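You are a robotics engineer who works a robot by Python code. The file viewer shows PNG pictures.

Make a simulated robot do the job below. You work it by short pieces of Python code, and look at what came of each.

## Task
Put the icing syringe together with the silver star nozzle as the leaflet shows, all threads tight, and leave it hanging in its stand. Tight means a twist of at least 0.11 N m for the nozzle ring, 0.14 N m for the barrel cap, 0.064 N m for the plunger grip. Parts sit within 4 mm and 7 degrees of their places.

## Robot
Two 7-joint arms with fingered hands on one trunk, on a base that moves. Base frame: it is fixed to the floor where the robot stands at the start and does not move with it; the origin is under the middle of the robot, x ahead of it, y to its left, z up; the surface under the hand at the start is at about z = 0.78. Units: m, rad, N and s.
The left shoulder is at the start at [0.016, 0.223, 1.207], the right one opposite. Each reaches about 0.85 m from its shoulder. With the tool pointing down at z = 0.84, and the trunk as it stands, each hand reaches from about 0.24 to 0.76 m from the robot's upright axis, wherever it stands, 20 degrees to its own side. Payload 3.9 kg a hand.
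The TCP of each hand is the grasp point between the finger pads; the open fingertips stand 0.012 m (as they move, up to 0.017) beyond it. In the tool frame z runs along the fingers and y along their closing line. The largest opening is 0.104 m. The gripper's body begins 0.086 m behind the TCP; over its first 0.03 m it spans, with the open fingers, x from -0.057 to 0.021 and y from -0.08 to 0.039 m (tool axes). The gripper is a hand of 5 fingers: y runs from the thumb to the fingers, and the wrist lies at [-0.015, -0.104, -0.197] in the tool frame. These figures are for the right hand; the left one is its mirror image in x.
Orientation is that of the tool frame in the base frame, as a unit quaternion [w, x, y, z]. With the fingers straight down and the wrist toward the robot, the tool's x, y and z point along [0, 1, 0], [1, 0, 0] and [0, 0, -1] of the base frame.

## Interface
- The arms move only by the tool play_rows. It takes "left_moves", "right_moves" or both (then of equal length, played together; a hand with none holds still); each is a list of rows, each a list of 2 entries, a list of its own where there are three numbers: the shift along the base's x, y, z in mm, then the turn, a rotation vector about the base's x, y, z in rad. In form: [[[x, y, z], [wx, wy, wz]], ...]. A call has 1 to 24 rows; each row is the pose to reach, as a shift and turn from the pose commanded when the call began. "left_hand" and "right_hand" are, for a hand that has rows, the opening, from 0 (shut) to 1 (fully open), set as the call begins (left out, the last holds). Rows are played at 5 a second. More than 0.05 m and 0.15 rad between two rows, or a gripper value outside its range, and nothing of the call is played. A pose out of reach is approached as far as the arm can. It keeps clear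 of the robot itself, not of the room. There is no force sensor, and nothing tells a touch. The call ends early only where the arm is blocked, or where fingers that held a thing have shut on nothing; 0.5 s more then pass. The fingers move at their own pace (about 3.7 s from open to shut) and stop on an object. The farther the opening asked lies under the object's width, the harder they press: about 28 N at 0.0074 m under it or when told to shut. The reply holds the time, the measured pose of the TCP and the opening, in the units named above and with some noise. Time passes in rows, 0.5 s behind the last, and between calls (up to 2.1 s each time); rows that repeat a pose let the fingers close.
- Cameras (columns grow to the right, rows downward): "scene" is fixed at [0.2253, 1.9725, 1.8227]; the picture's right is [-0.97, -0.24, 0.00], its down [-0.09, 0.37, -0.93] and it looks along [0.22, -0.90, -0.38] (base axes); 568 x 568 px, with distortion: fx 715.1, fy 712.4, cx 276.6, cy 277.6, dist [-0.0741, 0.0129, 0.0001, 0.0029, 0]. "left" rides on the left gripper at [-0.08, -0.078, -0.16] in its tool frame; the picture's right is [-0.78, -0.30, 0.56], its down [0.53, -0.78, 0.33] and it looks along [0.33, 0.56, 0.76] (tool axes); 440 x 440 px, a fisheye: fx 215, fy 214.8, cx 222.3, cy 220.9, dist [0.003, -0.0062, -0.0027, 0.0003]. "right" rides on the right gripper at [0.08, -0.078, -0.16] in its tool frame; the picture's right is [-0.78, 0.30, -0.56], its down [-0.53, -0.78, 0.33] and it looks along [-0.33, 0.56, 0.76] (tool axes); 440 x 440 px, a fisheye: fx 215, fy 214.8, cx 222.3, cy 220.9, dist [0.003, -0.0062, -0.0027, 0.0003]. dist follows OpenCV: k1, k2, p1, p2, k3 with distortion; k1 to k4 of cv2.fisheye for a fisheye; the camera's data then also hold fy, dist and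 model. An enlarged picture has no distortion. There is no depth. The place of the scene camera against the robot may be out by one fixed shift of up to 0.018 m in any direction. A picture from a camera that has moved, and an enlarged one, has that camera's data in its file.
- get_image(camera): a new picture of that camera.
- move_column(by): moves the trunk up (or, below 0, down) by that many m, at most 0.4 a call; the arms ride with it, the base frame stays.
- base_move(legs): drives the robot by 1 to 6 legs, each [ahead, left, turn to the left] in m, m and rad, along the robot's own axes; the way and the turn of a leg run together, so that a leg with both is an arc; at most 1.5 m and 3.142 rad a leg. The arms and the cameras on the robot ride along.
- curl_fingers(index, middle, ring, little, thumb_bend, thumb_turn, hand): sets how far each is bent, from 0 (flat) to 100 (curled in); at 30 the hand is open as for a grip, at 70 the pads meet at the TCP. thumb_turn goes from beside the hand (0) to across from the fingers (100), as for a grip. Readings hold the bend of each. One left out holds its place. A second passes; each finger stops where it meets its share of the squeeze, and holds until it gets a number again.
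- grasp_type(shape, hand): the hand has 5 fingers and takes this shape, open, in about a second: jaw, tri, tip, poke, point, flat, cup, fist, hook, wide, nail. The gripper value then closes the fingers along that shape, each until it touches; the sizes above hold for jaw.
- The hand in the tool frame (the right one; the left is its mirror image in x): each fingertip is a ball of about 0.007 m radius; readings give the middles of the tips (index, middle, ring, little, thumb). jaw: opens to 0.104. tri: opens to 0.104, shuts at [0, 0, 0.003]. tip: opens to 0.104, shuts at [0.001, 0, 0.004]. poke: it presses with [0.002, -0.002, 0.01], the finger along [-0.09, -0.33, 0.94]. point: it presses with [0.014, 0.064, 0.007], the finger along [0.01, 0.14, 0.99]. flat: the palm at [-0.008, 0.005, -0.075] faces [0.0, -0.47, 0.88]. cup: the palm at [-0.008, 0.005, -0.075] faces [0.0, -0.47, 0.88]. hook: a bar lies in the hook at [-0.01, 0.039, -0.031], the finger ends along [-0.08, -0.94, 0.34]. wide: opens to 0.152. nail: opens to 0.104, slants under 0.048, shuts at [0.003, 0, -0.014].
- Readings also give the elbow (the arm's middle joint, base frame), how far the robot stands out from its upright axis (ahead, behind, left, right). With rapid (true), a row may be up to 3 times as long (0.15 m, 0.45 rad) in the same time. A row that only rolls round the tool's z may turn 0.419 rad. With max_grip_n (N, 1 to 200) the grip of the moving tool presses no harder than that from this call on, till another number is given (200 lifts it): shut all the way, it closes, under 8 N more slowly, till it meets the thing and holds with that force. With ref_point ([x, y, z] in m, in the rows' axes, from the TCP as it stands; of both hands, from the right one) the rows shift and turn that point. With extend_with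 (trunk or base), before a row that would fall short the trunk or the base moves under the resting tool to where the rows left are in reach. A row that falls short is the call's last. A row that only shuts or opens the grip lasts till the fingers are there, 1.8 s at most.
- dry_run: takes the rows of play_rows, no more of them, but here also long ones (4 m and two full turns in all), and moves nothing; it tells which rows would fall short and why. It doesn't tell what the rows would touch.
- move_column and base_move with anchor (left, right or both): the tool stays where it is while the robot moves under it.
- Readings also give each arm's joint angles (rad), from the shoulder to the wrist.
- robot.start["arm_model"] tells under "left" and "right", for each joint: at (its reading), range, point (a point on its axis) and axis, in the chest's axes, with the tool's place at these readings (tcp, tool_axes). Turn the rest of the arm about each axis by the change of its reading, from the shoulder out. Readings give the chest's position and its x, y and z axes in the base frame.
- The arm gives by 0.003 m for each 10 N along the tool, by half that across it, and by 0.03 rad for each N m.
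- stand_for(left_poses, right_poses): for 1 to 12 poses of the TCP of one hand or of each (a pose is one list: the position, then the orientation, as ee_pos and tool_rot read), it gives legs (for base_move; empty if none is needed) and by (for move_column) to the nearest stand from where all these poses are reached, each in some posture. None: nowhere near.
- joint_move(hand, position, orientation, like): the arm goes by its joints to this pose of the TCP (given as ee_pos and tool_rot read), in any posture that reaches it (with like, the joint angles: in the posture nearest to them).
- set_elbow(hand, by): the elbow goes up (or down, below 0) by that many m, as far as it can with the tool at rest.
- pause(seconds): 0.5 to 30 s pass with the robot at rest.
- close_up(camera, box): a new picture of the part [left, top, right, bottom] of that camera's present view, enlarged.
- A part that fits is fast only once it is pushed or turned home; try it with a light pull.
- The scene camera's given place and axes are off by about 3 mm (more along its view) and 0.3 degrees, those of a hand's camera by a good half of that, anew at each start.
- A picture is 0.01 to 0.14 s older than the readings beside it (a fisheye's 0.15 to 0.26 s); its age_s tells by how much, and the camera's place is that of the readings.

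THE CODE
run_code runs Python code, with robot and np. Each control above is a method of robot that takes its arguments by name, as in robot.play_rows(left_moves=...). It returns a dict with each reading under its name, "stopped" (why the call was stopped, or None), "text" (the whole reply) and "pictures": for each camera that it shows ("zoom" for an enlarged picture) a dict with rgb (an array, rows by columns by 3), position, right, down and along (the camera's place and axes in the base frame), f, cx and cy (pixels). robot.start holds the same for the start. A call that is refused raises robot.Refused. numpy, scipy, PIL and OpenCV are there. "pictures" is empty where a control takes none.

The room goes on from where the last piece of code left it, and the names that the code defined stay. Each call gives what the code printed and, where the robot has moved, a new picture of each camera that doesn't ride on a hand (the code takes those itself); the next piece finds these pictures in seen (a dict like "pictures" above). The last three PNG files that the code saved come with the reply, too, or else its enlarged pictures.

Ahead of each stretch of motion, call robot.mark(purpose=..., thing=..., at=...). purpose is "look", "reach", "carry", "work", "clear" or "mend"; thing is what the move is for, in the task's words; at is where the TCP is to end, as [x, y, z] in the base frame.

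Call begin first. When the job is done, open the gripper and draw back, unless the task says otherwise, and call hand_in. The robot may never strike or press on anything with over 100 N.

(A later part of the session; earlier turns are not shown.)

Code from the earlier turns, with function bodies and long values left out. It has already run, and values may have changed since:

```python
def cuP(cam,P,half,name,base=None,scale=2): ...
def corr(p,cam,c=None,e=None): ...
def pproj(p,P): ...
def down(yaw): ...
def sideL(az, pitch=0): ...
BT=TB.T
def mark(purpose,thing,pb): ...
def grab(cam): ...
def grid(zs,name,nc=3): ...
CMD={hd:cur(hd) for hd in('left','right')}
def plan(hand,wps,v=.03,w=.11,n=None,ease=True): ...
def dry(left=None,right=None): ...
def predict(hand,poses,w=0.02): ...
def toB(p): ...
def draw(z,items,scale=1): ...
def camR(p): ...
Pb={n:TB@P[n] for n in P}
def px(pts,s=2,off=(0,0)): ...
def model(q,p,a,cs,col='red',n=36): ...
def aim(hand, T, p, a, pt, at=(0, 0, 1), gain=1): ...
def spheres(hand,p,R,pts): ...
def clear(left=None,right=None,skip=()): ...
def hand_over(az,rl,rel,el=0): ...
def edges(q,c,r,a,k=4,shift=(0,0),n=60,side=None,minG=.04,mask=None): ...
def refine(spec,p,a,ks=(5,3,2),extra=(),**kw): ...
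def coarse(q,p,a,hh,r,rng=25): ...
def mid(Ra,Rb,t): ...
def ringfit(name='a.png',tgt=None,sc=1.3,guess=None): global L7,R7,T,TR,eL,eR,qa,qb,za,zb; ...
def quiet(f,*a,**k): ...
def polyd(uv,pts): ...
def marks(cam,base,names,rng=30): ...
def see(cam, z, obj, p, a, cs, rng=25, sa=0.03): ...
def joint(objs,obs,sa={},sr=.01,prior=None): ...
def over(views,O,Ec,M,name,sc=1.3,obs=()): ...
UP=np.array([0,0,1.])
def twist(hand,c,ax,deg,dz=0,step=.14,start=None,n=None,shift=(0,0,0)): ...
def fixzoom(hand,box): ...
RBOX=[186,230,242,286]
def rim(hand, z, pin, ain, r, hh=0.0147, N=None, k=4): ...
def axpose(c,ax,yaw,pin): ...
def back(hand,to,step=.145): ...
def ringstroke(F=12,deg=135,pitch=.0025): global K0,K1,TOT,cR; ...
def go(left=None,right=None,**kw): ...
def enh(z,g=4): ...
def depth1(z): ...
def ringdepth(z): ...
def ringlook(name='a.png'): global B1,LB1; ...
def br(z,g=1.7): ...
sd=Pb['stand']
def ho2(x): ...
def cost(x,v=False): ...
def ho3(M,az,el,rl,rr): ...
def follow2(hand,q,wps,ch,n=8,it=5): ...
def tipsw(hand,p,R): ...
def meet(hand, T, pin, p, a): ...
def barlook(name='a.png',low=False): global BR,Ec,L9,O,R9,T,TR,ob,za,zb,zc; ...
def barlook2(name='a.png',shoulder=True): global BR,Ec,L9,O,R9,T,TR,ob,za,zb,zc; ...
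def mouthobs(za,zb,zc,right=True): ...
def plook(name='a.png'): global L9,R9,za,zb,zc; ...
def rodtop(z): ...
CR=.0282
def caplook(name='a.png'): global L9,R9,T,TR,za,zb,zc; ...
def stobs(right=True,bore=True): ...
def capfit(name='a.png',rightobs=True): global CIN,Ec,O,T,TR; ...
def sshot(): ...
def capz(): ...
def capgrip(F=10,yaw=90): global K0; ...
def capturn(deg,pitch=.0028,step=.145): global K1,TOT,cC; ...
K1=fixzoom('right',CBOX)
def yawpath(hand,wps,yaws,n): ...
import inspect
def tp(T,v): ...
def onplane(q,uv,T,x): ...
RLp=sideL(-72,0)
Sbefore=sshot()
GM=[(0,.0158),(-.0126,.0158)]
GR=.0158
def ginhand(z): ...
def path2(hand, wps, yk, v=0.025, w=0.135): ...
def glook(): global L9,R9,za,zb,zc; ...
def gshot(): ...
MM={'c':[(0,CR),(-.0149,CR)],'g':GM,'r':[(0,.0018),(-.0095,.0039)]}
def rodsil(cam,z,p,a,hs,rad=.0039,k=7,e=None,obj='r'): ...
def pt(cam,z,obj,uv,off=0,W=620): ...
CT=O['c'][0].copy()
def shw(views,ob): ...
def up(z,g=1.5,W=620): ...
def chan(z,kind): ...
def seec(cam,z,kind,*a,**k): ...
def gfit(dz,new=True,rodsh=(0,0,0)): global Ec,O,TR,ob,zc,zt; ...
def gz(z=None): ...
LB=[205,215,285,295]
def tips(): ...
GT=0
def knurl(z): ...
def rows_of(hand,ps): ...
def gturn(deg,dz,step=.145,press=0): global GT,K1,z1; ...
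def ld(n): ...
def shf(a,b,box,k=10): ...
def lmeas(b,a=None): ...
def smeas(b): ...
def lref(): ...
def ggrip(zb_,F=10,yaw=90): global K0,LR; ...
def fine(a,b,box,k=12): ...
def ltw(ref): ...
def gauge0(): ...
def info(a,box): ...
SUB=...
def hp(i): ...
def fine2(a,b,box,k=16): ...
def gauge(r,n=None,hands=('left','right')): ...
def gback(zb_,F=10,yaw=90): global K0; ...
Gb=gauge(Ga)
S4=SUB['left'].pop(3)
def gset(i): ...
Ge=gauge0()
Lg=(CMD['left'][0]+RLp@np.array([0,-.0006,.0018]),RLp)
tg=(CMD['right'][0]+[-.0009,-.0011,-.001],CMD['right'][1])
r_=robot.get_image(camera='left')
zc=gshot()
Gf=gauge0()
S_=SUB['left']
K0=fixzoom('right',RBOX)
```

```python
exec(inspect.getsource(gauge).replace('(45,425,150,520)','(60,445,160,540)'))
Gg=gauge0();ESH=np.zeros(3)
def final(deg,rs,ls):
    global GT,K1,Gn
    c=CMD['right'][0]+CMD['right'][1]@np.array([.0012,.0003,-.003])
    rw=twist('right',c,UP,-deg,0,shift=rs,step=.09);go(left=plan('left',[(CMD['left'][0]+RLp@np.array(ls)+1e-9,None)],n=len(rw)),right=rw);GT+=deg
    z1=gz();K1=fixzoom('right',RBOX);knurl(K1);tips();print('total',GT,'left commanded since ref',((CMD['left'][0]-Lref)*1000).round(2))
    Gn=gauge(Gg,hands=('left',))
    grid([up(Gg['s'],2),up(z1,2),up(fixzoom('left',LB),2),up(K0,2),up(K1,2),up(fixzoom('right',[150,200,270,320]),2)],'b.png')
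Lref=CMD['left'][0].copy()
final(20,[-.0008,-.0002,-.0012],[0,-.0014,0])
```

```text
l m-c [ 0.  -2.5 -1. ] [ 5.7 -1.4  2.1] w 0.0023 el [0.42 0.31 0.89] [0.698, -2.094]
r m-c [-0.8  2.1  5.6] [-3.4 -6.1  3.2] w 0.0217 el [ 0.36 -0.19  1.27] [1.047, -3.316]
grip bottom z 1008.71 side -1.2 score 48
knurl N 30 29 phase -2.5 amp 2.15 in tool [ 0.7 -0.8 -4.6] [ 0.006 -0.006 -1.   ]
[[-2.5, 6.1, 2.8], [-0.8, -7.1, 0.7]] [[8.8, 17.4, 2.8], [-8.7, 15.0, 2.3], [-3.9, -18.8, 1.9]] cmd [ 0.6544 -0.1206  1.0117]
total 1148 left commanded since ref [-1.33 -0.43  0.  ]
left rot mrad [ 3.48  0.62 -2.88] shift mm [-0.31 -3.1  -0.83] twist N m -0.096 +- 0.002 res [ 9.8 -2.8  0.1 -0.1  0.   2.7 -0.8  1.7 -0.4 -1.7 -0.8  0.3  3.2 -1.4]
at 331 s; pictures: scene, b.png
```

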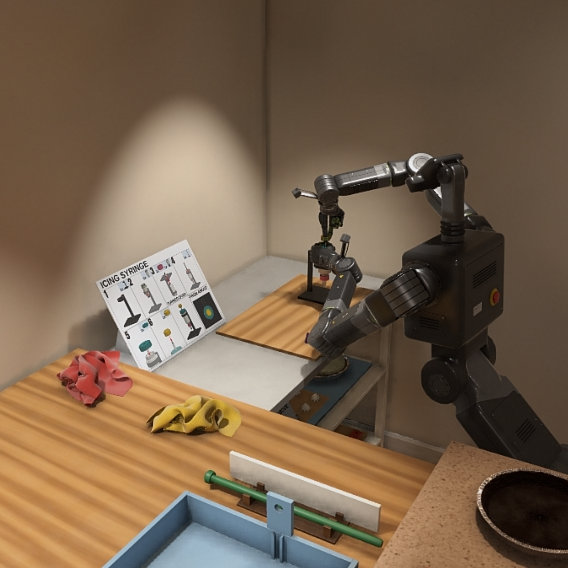

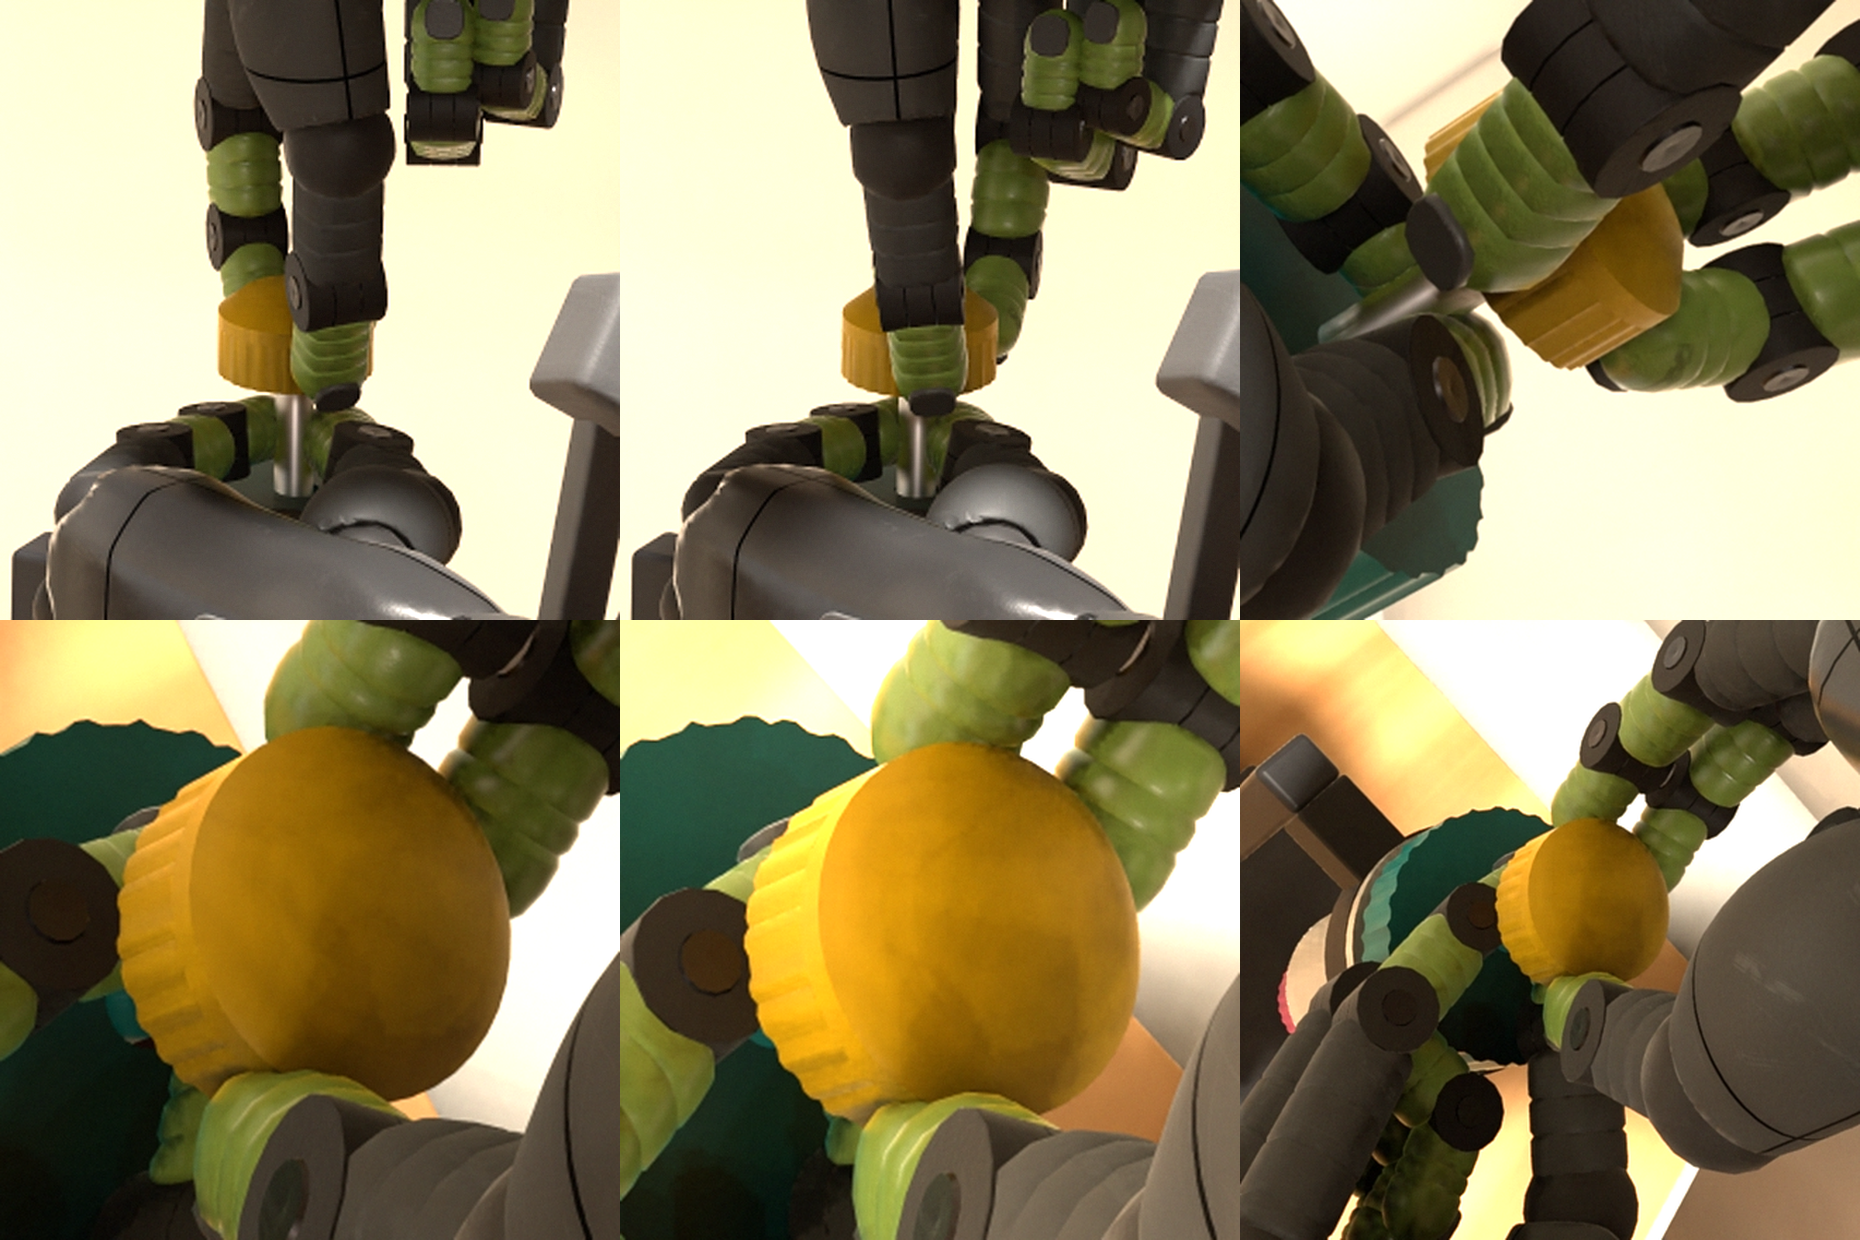

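```python
Gn=gauge(Gg,hands=('left',));gauge(Gf,Gg,hands=('left',))
SUB['left']=S_+[S4];gauge(Gg,Gn,hands=('left',))
knurl(fixzoom('right',RBOX));gz()
print('post',shf(Gb['s']['rgb'],Gn['s']['rgb'],(8,492,30,545),6),'cap',shf(Gg['s']['rgb'],Gn['s']['rgb'],(246,440,290,466),8))
grid([up(grab('right'),1.3),up(fixzoom('left',[205,230,250,275]),2),up(sshot(),2)],'b.png')
```

```text
left rot mrad [ 3.44  0.55 -2.9 ] shift mm [-0.32 -3.08 -0.81] twist N m -0.097 +- 0.002 res [ 9.4 -2.3 -0.  -0.1  0.   2.7 -0.6  2.4 -0.1 -1.9 -0.8  0.3  3.6 -1.1]
left rot mrad [-1.02 -1.89  0.87] shift mm [-0.29  0.28 -0.35] twist N m 0.029 +- 0.002 res [  0.5   3.7  -0.3  -0.4   0.    1.3  -0.    1.5   1.2   3.3  -0.1   2.7 -12.3  -2.6]
left rot mrad [ 3.45  0.68 -2.81] shift mm [-0.29 -3.13 -0.84] twist N m -0.094 +- 0.002 res [  10.1   -3.3   -1.6    0.7    0.     3.7  105.8 -134.9   -0.6    0.8   -0.6   -0.9   -0.4    0.4    3.5   -1.3]
knurl N 30 29 phase -2.51 amp 2.09 in tool [ 0.7 -0.8 -4.6] [ 0.007 -0.006 -1.   ]
grip bottom z 1008.8 side -1.1 score 47
post (array([-0.4,  0.8]), 0.98) cap (array([2.2, 0.8]), 0.94)
at 331 s; pictures: b.png
```

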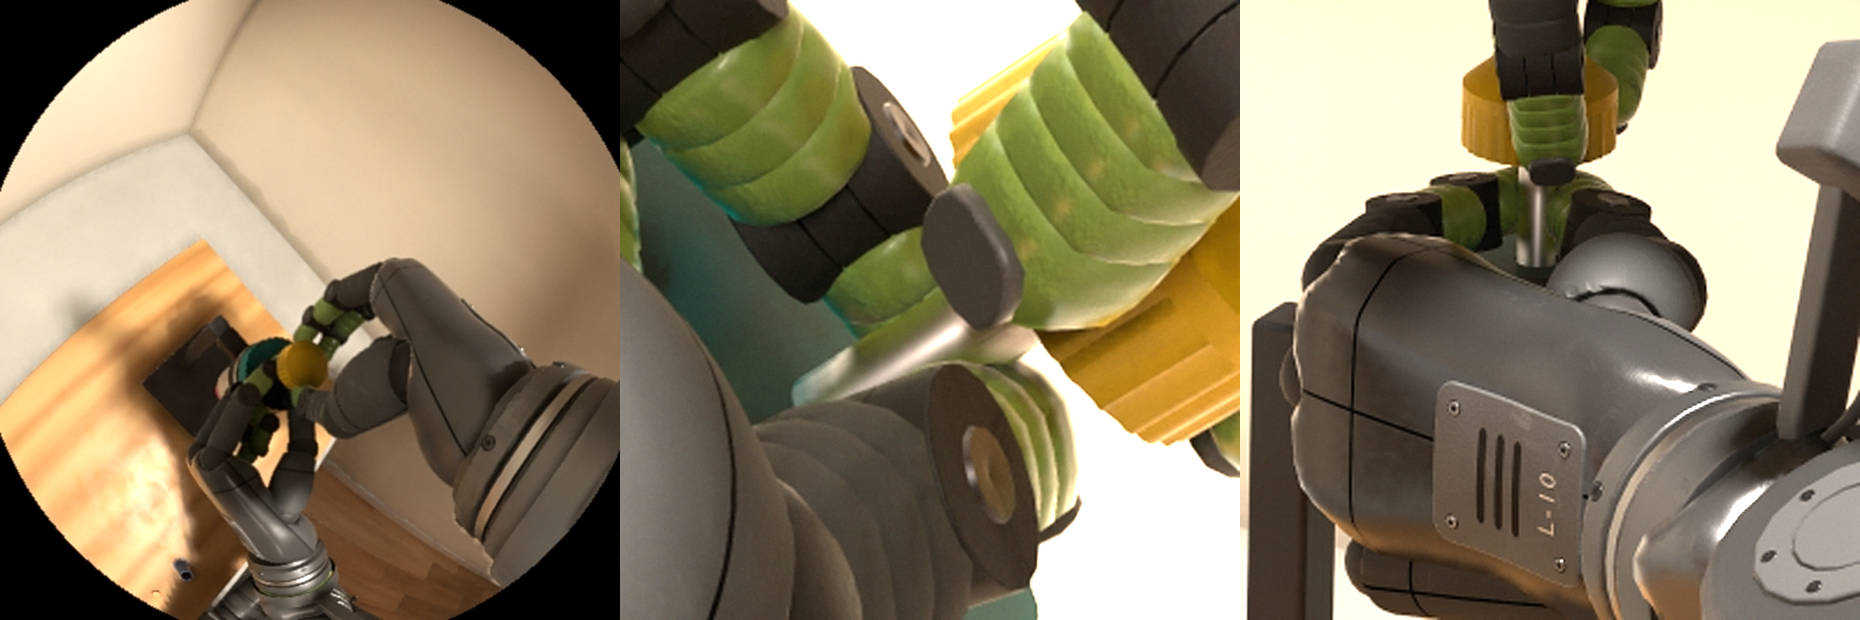

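```python
SUB['left']=[s for s in S_ if s[0]!=4]+[S4];K0=K1
final(20,[-.0002,.0002,-.0003],[0,.0005,-.001])
```

```text
l m-c [-0.8 -3.3 -0.9] [ 7.6 -0.8  2. ] w 0.0023 el [0.42 0.31 0.88] [0.698, -2.094]
r m-c [-1.3  3.4  5.4] [-12.7   4.3   6.3] w 0.0214 el [ 0.38 -0.16  1.25] [0.698, -3.665]
grip bottom z 1008.57 side -1.0 score 45
knurl N 30 29 phase -2.39 amp 1.67 in tool [ 1.1 -1.1 -5. ] [ 0.003 -0.01  -1.   ]
[[-2.5, 6.1, 2.8], [-2.0, -6.0, 2.4]] [[8.8, 17.4, 2.8], [-7.4, 16.2, 3.1], [-1.9, -19.0, 1.9]] cmd [ 0.6543 -0.12    1.0114]
total 1168 left commanded since ref [-1.16  0.67  0.  ]
left rot mrad [ 5.31  0.83 -5.4 ] shift mm [-0.84 -2.83 -0.68] twist N m -0.18 +- 0.002 res [10.6 -3.2 -0.3  0.6  0.   0.5 -0.4  3.8  0.2 -5.4 -0.7  0.2  6.8 -0.7]
at 332 s; pictures: scene, b.png
```

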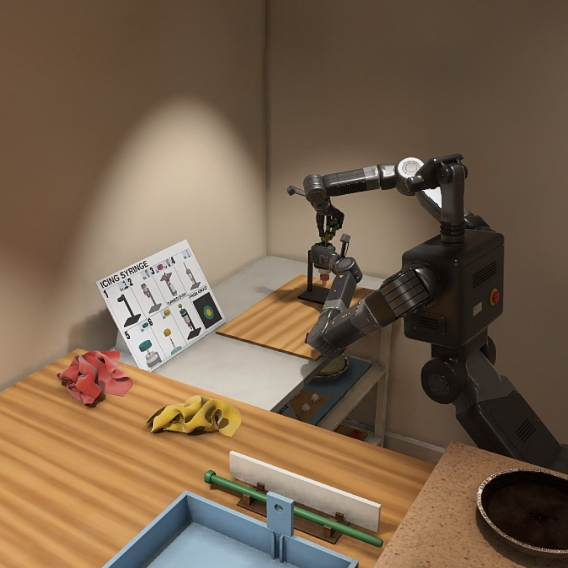

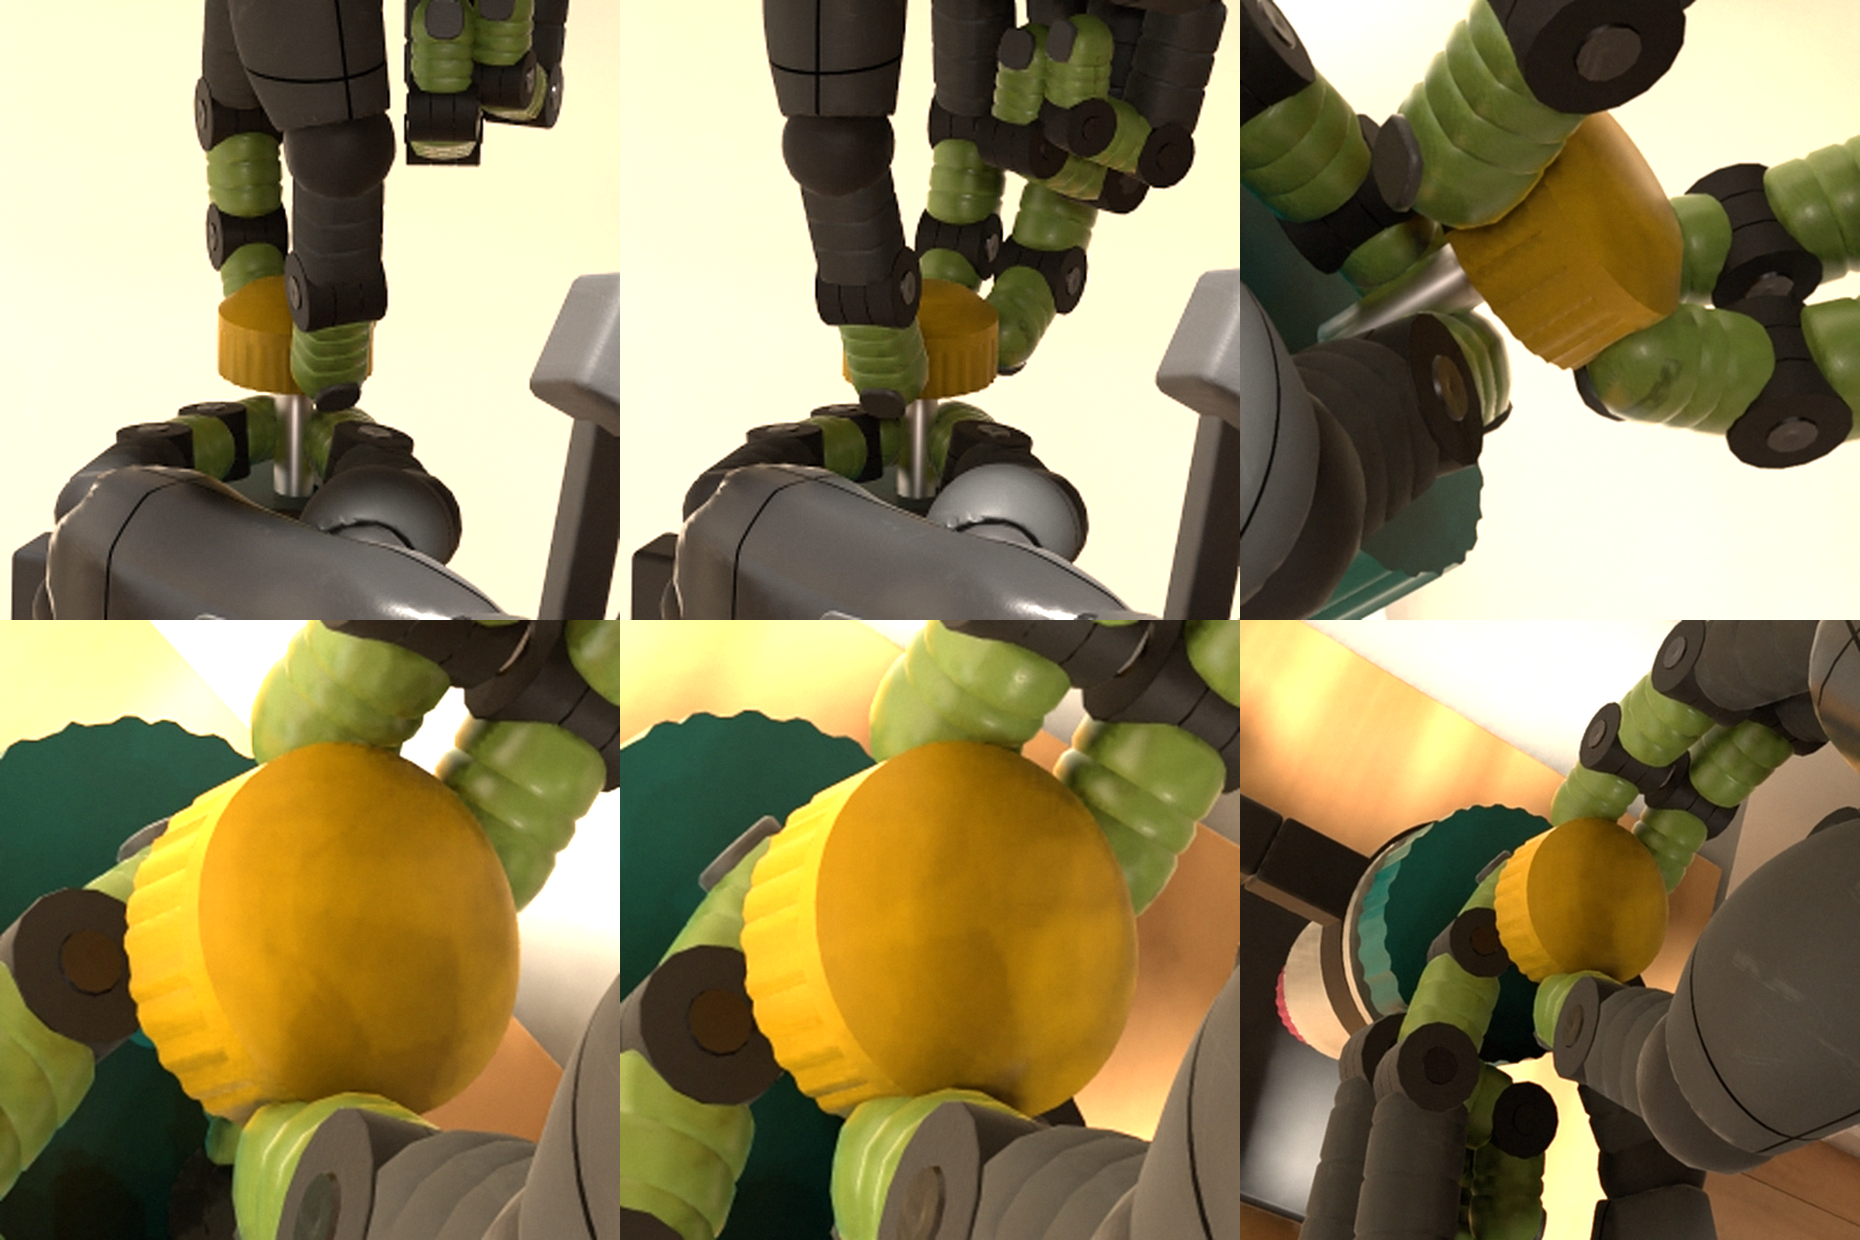

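```python
Gn=gauge0()
mark('clear','plunger rod',CMD['left'][0]-RLp[:,2]*.19+[0,0,.03])
go(left=[CMD['left']],left_hand=.3)
Go=gauge(Gn)
go(right=[(CMD['right'][0]+UP*.003,CMD['right'][1]),(CMD['right'][0]+UP*.0055,CMD['right'][1]),(CMD['right'][0]+UP*.0065,CMD['right'][1])],right_hand=.55)
tips();gz()
grid([up(gshot(),2),up(fixzoom('left',LB),2),up(fixzoom('right',[150,200,270,320]),2)],'b.png')
```

```text
l m-c [ 0.4  2.  -0.3] [-1.9 -0.6  5.1] w 0.0325 el [0.42 0.32 0.88] [0.698, -2.094]
left rot mrad [-3.7   1.57  5.07] shift mm [-1.62  4.54  0.11] twist N m 0.169 +- 0.002 res [-21.    7.2  -0.3   1.    0.   -0.2  15.8  -5.1   0.8  -2.8   4.7  -0.3  -3.9   0.1]
right rot mrad [-29.05  16.46 -12.79] shift mm [2.57 2.03 1.47] twist N m -0.426 +- 0.002 res [   0.  -198.3   -0.    44.3   50.1   -1.1 -206.5  104.7   -3.1   -0.3    0.3   -0.6]
r m-c [-0.  -0.3  0.1] [-10.7   4.6  -1.9] w 0.0572 el [ 0.38 -0.16  1.26] [0.698, -3.665]
[[0.2, 23.2, 3.8], [-0.5, -23.6, 2.7]] [[9.4, 35.6, 3.9], [-9.6, 35.6, 3.9], [0.6, -37.3, 3.3]] cmd [ 0.6543 -0.12    1.0179]
grip bottom z 1010.71 side -0.9 score 78
at 335 s; pictures: scene, b.png
```

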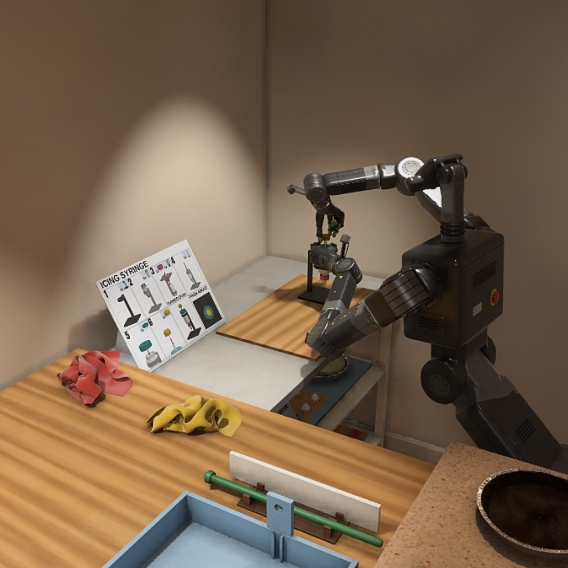

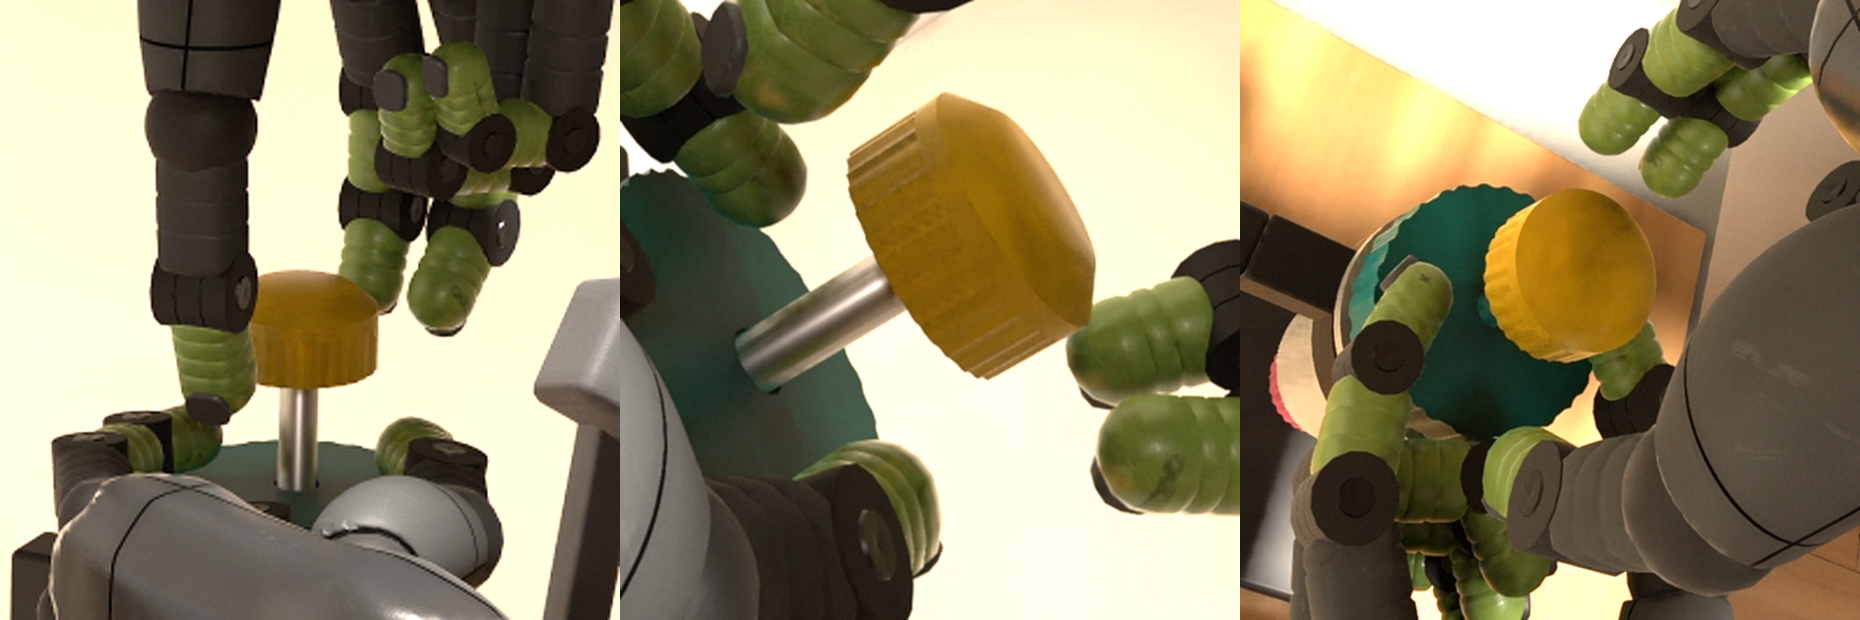

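```python
z1=gz();print('post',shf(Gb['s']['rgb'],z1['rgb'],(8,486,30,545),8),shf(Gb['s']['rgb'],Go['s']['rgb'],(8,486,30,545),8))
zs=robot.close_up(camera='scene',box=[290,230,370,310])['pictures']['zoom']
grid([up(Go['s'],2),up(z1,2),up(zs,1.8),up(grab('left'),1.3),up(fixzoom('left',[125,330,195,400]),2),up(fixzoom('right',[90,210,210,330]),2)],'b.png')
```

```text
grip bottom z 1010.71 side -0.9 score 78
post (array([-0.6,  0. ]), 1.0) (array([-0.6,  0. ]), 1.0)
at 335 s; pictures: b.png
```

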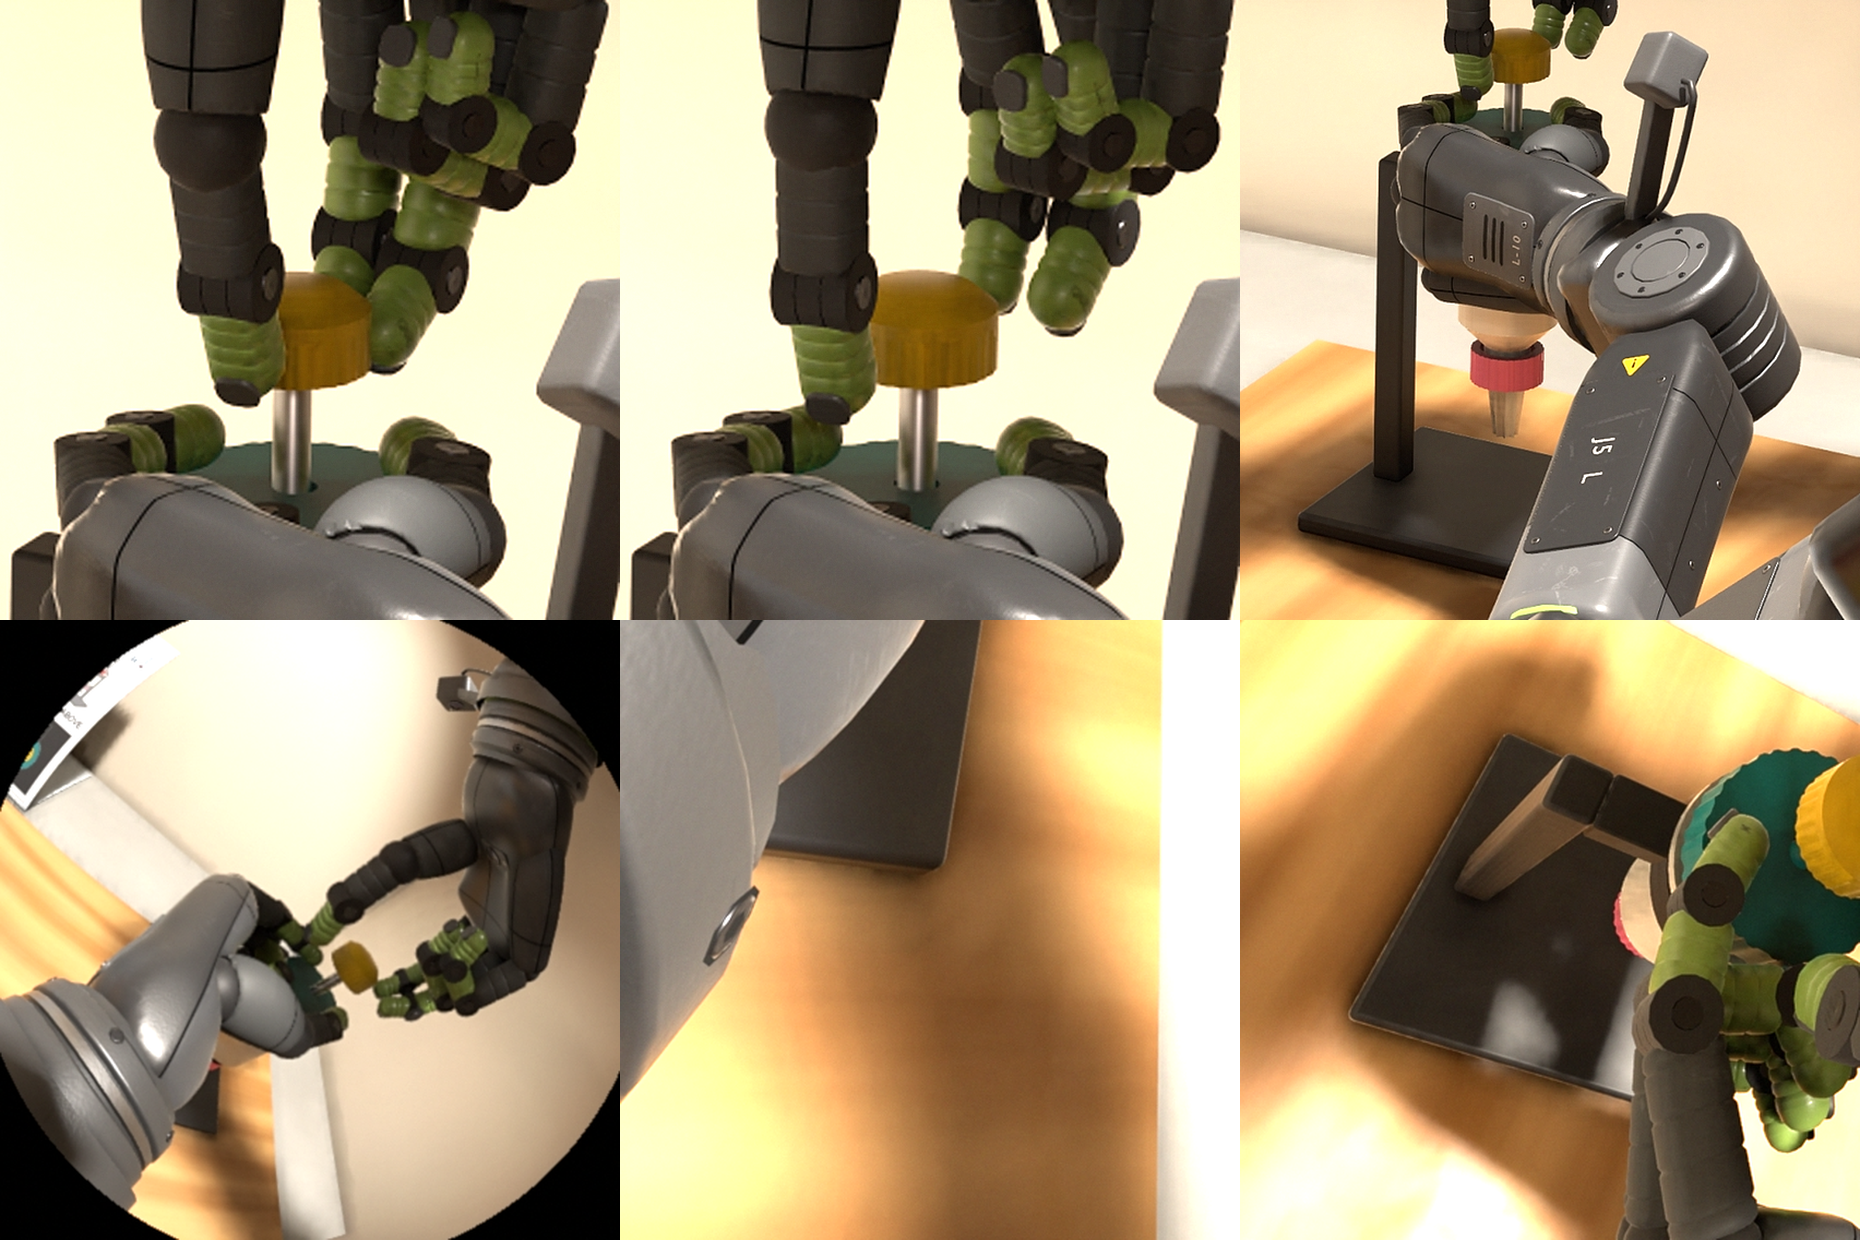

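```python
pl0=CMD['left'][0];pr0=CMD['right'][0]
lw=plan('left',[(pl0-RLp[:,2]*.06,None),(pl0-RLp[:,2]*.12+[0,0,.005],None),(np.array([.51,.085,1.02]),sideL(-55,0))],n=14)
rw=plan('right',[(pr0+[0,0,.05],None),(pr0+[-.01,0,.085],None),(np.array([.555,-.135,1.11]),down(-88))],n=14)
clear(left=lw,right=rw,skip=('grip',));predict('right',rw,0);predict('left',lw,0);dry(left=lw,right=rw)
```

```text
{'l:table': (7, 11, 2), 'l:stand': (7, 10, 0), 'l:post': (43, 4, 0), 'l:hung': (9, 10, 0), 'l:rod': (34, 10, 0), 'l:body': (15, 10, 0), 'r:hung': (59, 3, 0), 'r:rod': (38, 10, 0), 'hands': (53, 3, 0)}
   left n 14 err/margin/travel [0.    0.069 1.503] q [ 0.29  0.08 -0.94  2.44 -0.82 -1.24  2.17]
   right n 14 err/margin/travel [0.    0.064 0.842] q [ 2.47  0.49 -2.05  1.58  1.74 -1.94  2.19]
right n 14 err 0.0 margin 0.11 elbow min [ 0.299 -0.219  1.256] end [ 0.299 -0.219  1.315] wrist min [ 0.536 -0.031  1.223] end [ 0.536 -0.031  1.307] q [ 2.5   0.47 -2.11  1.58  1.77 -1.9   2.19]
left n 14 err 0.0 margin 0.07 elbow min [0.349 0.325 0.817] end [0.349 0.421 0.817] wrist min [0.311 0.046 0.976] end [0.311 0.187 1.005] q [ 0.58  0.24 -1.14  2.44 -0.77 -1.5   2.42]
dry: ['every row is in reach']
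at 335 s; pictures: scene
```

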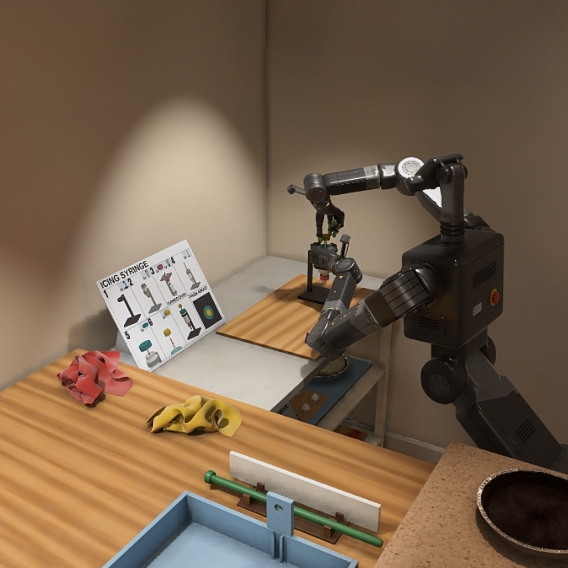

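```python
lw=plan('left',[(pl0-RLp[:,2]*.06+[0,0,.002],None),(pl0-RLp[:,2]*.12+[0,0,.015],None),(np.array([.555,.075,1.04]),sideL(-68,3))],n=13)
rw=plan('right',[(pr0+[0,0,.05],None),(pr0+[-.01,0,.085],None),(np.array([.56,-.135,1.11]),down(-88))],n=13)
clear(left=lw,right=rw,skip=('grip',));dry(left=lw,right=rw)
mark('clear','icing syringe',rw[-1][0])
go(left=lw,right=rw,left_hand=.8,right_hand=.8)
zs=robot.close_up(camera='scene',box=[290,230,370,310])['pictures']['zoom'];L9=grab('left');R9=grab('right')
grid([up(zs,1.5),up(gshot(),1.5),up(robot.close_up(camera='scene',box=[308,262,344,298])['pictures']['zoom'],1.6),up(L9,1.2),up(R9,1.2),up(cuP('right',BT@np.array([.655,-.12,.94]),60,None,R9),1.4)],'b.png')
```

```text
{'l:table': (7, 11, 3), 'l:stand': (7, 10, 0), 'l:post': (43, 4, 0), 'l:hung': (8, 10, 0), 'l:rod': (34, 10, 0), 'l:body': (14, 10, 0), 'r:hung': (60, 3, 0), 'r:rod': (38, 10, 0), 'hands': (53, 3, 0)}
   left n 13 err/margin/travel [0.    0.113 1.252] q [ 0.56  0.25 -0.77  2.4  -0.26 -1.2   2.14]
   right n 13 err/margin/travel [0.    0.066 0.81 ] q [ 2.46  0.48 -2.05  1.56  1.73 -1.94  2.18]
dry: ['every row is in reach']
l m-c [-0.7  1.5 -0.1] [-2.7  3.9  2.4] w 0.0867 el [0.4  0.47 0.87] [5.76, -1.396]
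r m-c [0.  0.6 1.8] [-6.9  4.9 -4.5] w 0.0817 el [ 0.3  -0.21  1.32] [0.873, -3.665]
at 339 s; pictures: scene, b.png
```

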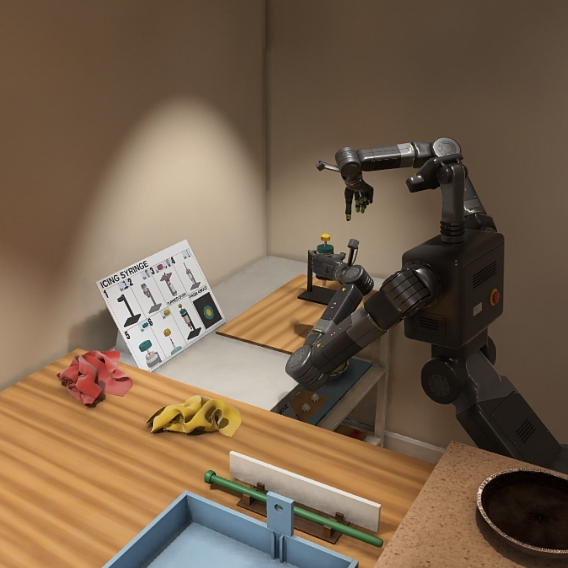

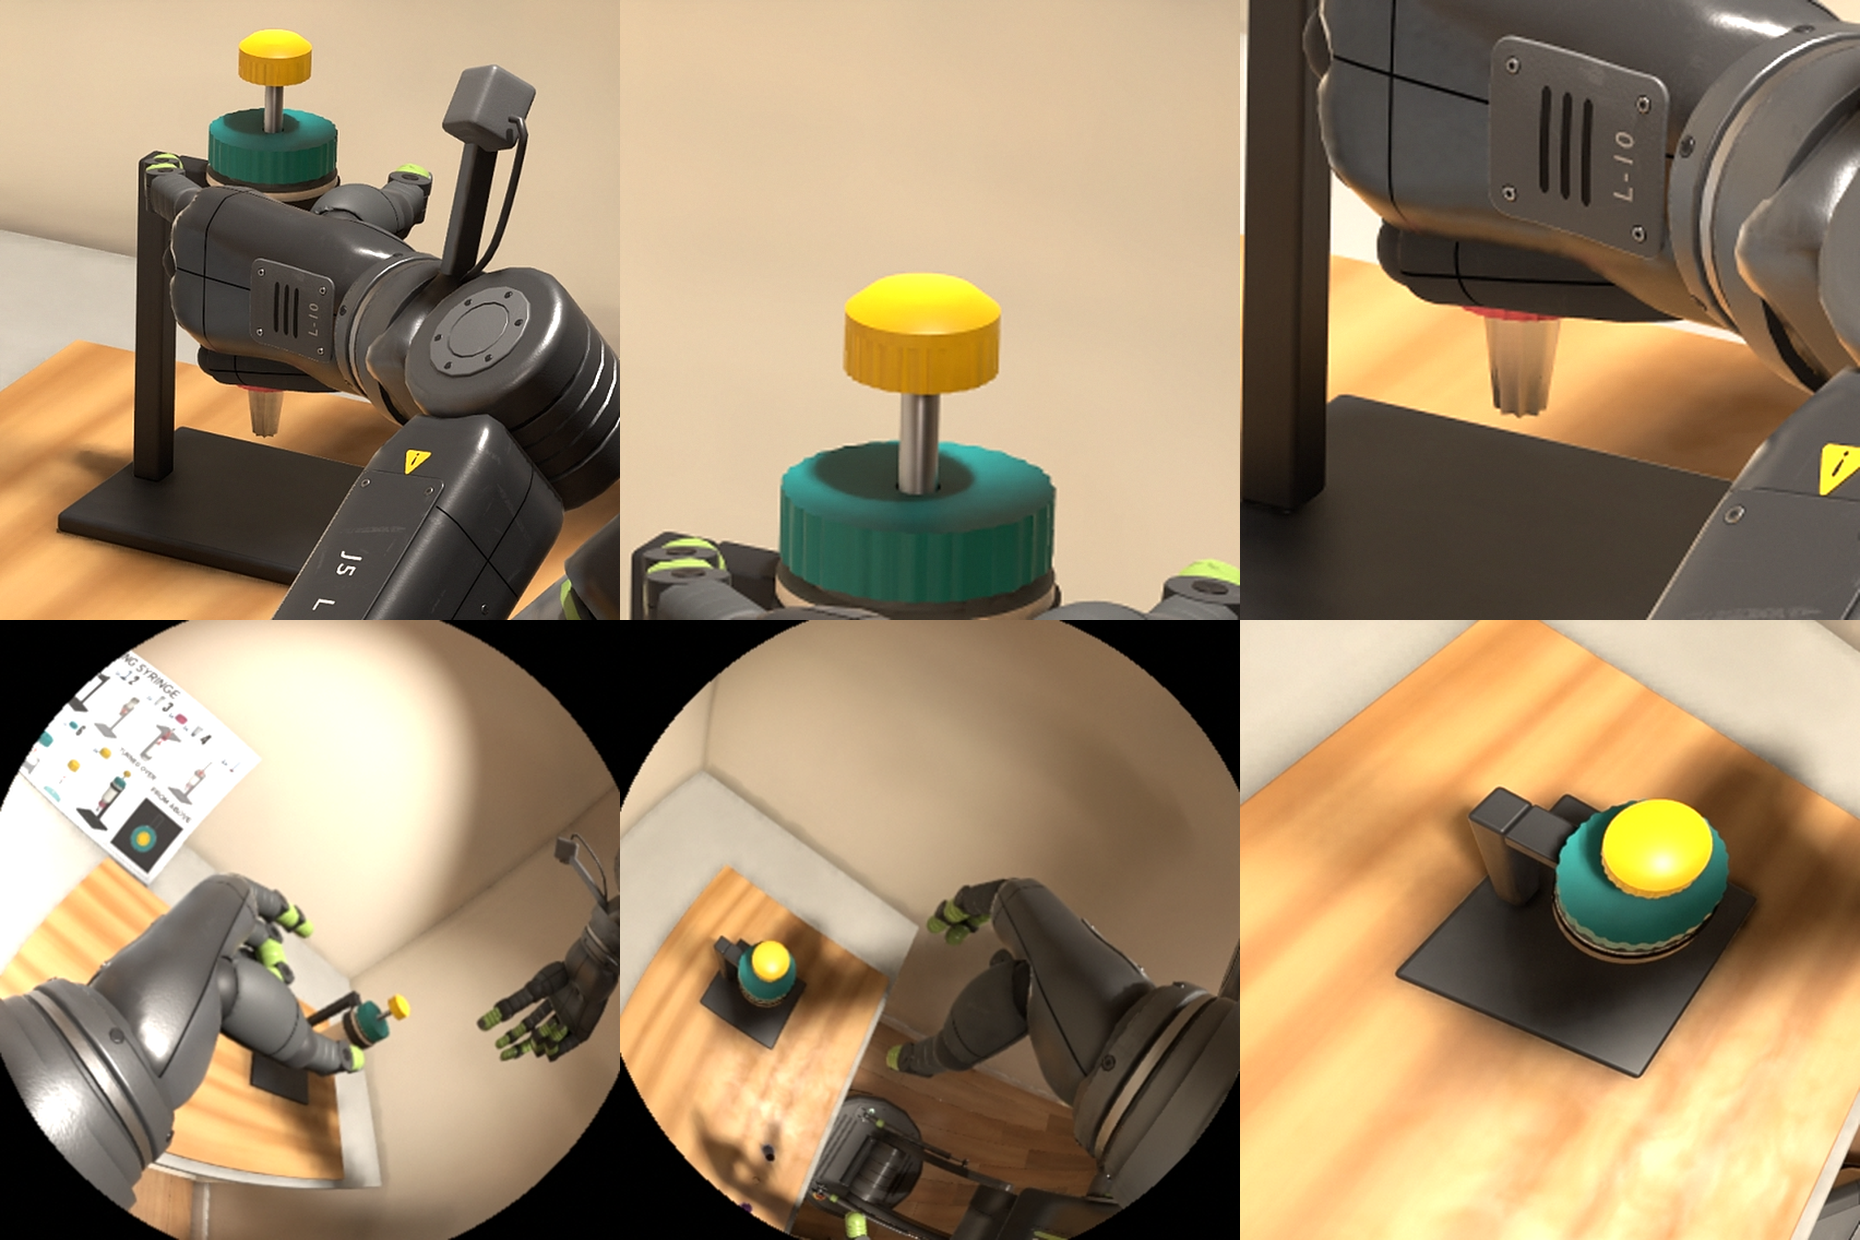

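```python
L9=grab('left');R9=grab('right');zc=gshot();S2=sshot()
za=cuP('left',BT@np.array([.655,-.12,.985]),34,None,L9);zb=cuP('right',BT@np.array([.655,-.12,.99]),34,None,R9)
g1=np.array([.6556,-.1205,1.0217])
ob=see('right',zb,'g',g1,UP,[(0,GR),(-.0126,GR,1)],rng=40)+see('scene',zc,'g',g1,UP,[(-.0126,GR,1),(0,GR,1)],rng=0)+see('left',za,'g',g1,UP,[(0,GR,1),(-.0126,GR,1)],rng=20)
ob+=seec('right',zb,'teal','c',CT,UP,[(0,CR,1)],rng=40,sa=.003)+see('scene',zc,'c',CT,UP,[(0,CR),(-.0149,CR,1)],rng=6)+see('left',za,'c',CT,UP,[(0,CR),(-.0149,CR,1)],rng=20)
O,Ec=joint2({'c':(CT,UP),'g':(g1,UP)},ob,sr=.004,sa={'c':.05,'g':.05})
print('grip - cap',((O['g'][0]-O['c'][0])*1000).round(1),'cap - stand ring',((O['c'][0]-sd)*1000).round(1),'lean deg',[round(float(np.degrees(np.arccos(O[k][1][2]))),1) for k in 'cg'])
ims=[]
for cam,z in[('left',za),('right',zb)]:
    q=toB(corr(z,cam,e=Ec[cam]));ims.append(draw(z,model(q,*O['c'],MM['c'],'blue')+model(q,*O['g'],GM,'red'),620/440))
zn=fixzoom('right',[70,360,135,425]);q=toB(corr(zn,'right',e=Ec['right']))
grid(ims+[draw(dict(rgb=br(zn,1.6)),[(pproj(q,Pb['blue']),'cyan'),(pproj(q,Pb['purple']),'cyan')],620/440),up(Sbefore,1.7),up(S2,1.5),up(grab('scene'),1.2)],'b.png')
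```

```text
c [ 0.6553 -0.1188  0.9836] [ 0.005 -0.001  1.   ]
g [ 0.6548 -0.1183  1.0227] [0.004 0.002 1.   ]
  rad {'c28.2': 28.21, 'g15.8': 15.86} {'left': [0.2, -0.9, -0.1, 0.5, 0.1, -0.2], 'right': [-1.9, -0.4, -0.8, 0.1, -0.7, 0.1], 'scene': [0.2, 0.0, -0.0, -0.0, 0.0, 0.0]}
  rms [('r', 'g', 0.2), ('r', 'g', 0.4), ('s', 'g', 0.4), ('s', 'g', 0.4), ('l', 'g', 0.2), ('l', 'g', 0.2), ('r', 'c', 1.0), ('s', 'c', 0.4), ('s', 'c', 0.5), ('l', 'c', 0.3), ('l', 'c', 0.5)]
grip - cap [-0.5  0.5 39.1] cap - stand ring [ 0.2  2.4 23.8] lean deg [0.3, 0.2]
at 339 s; pictures: b.png
```

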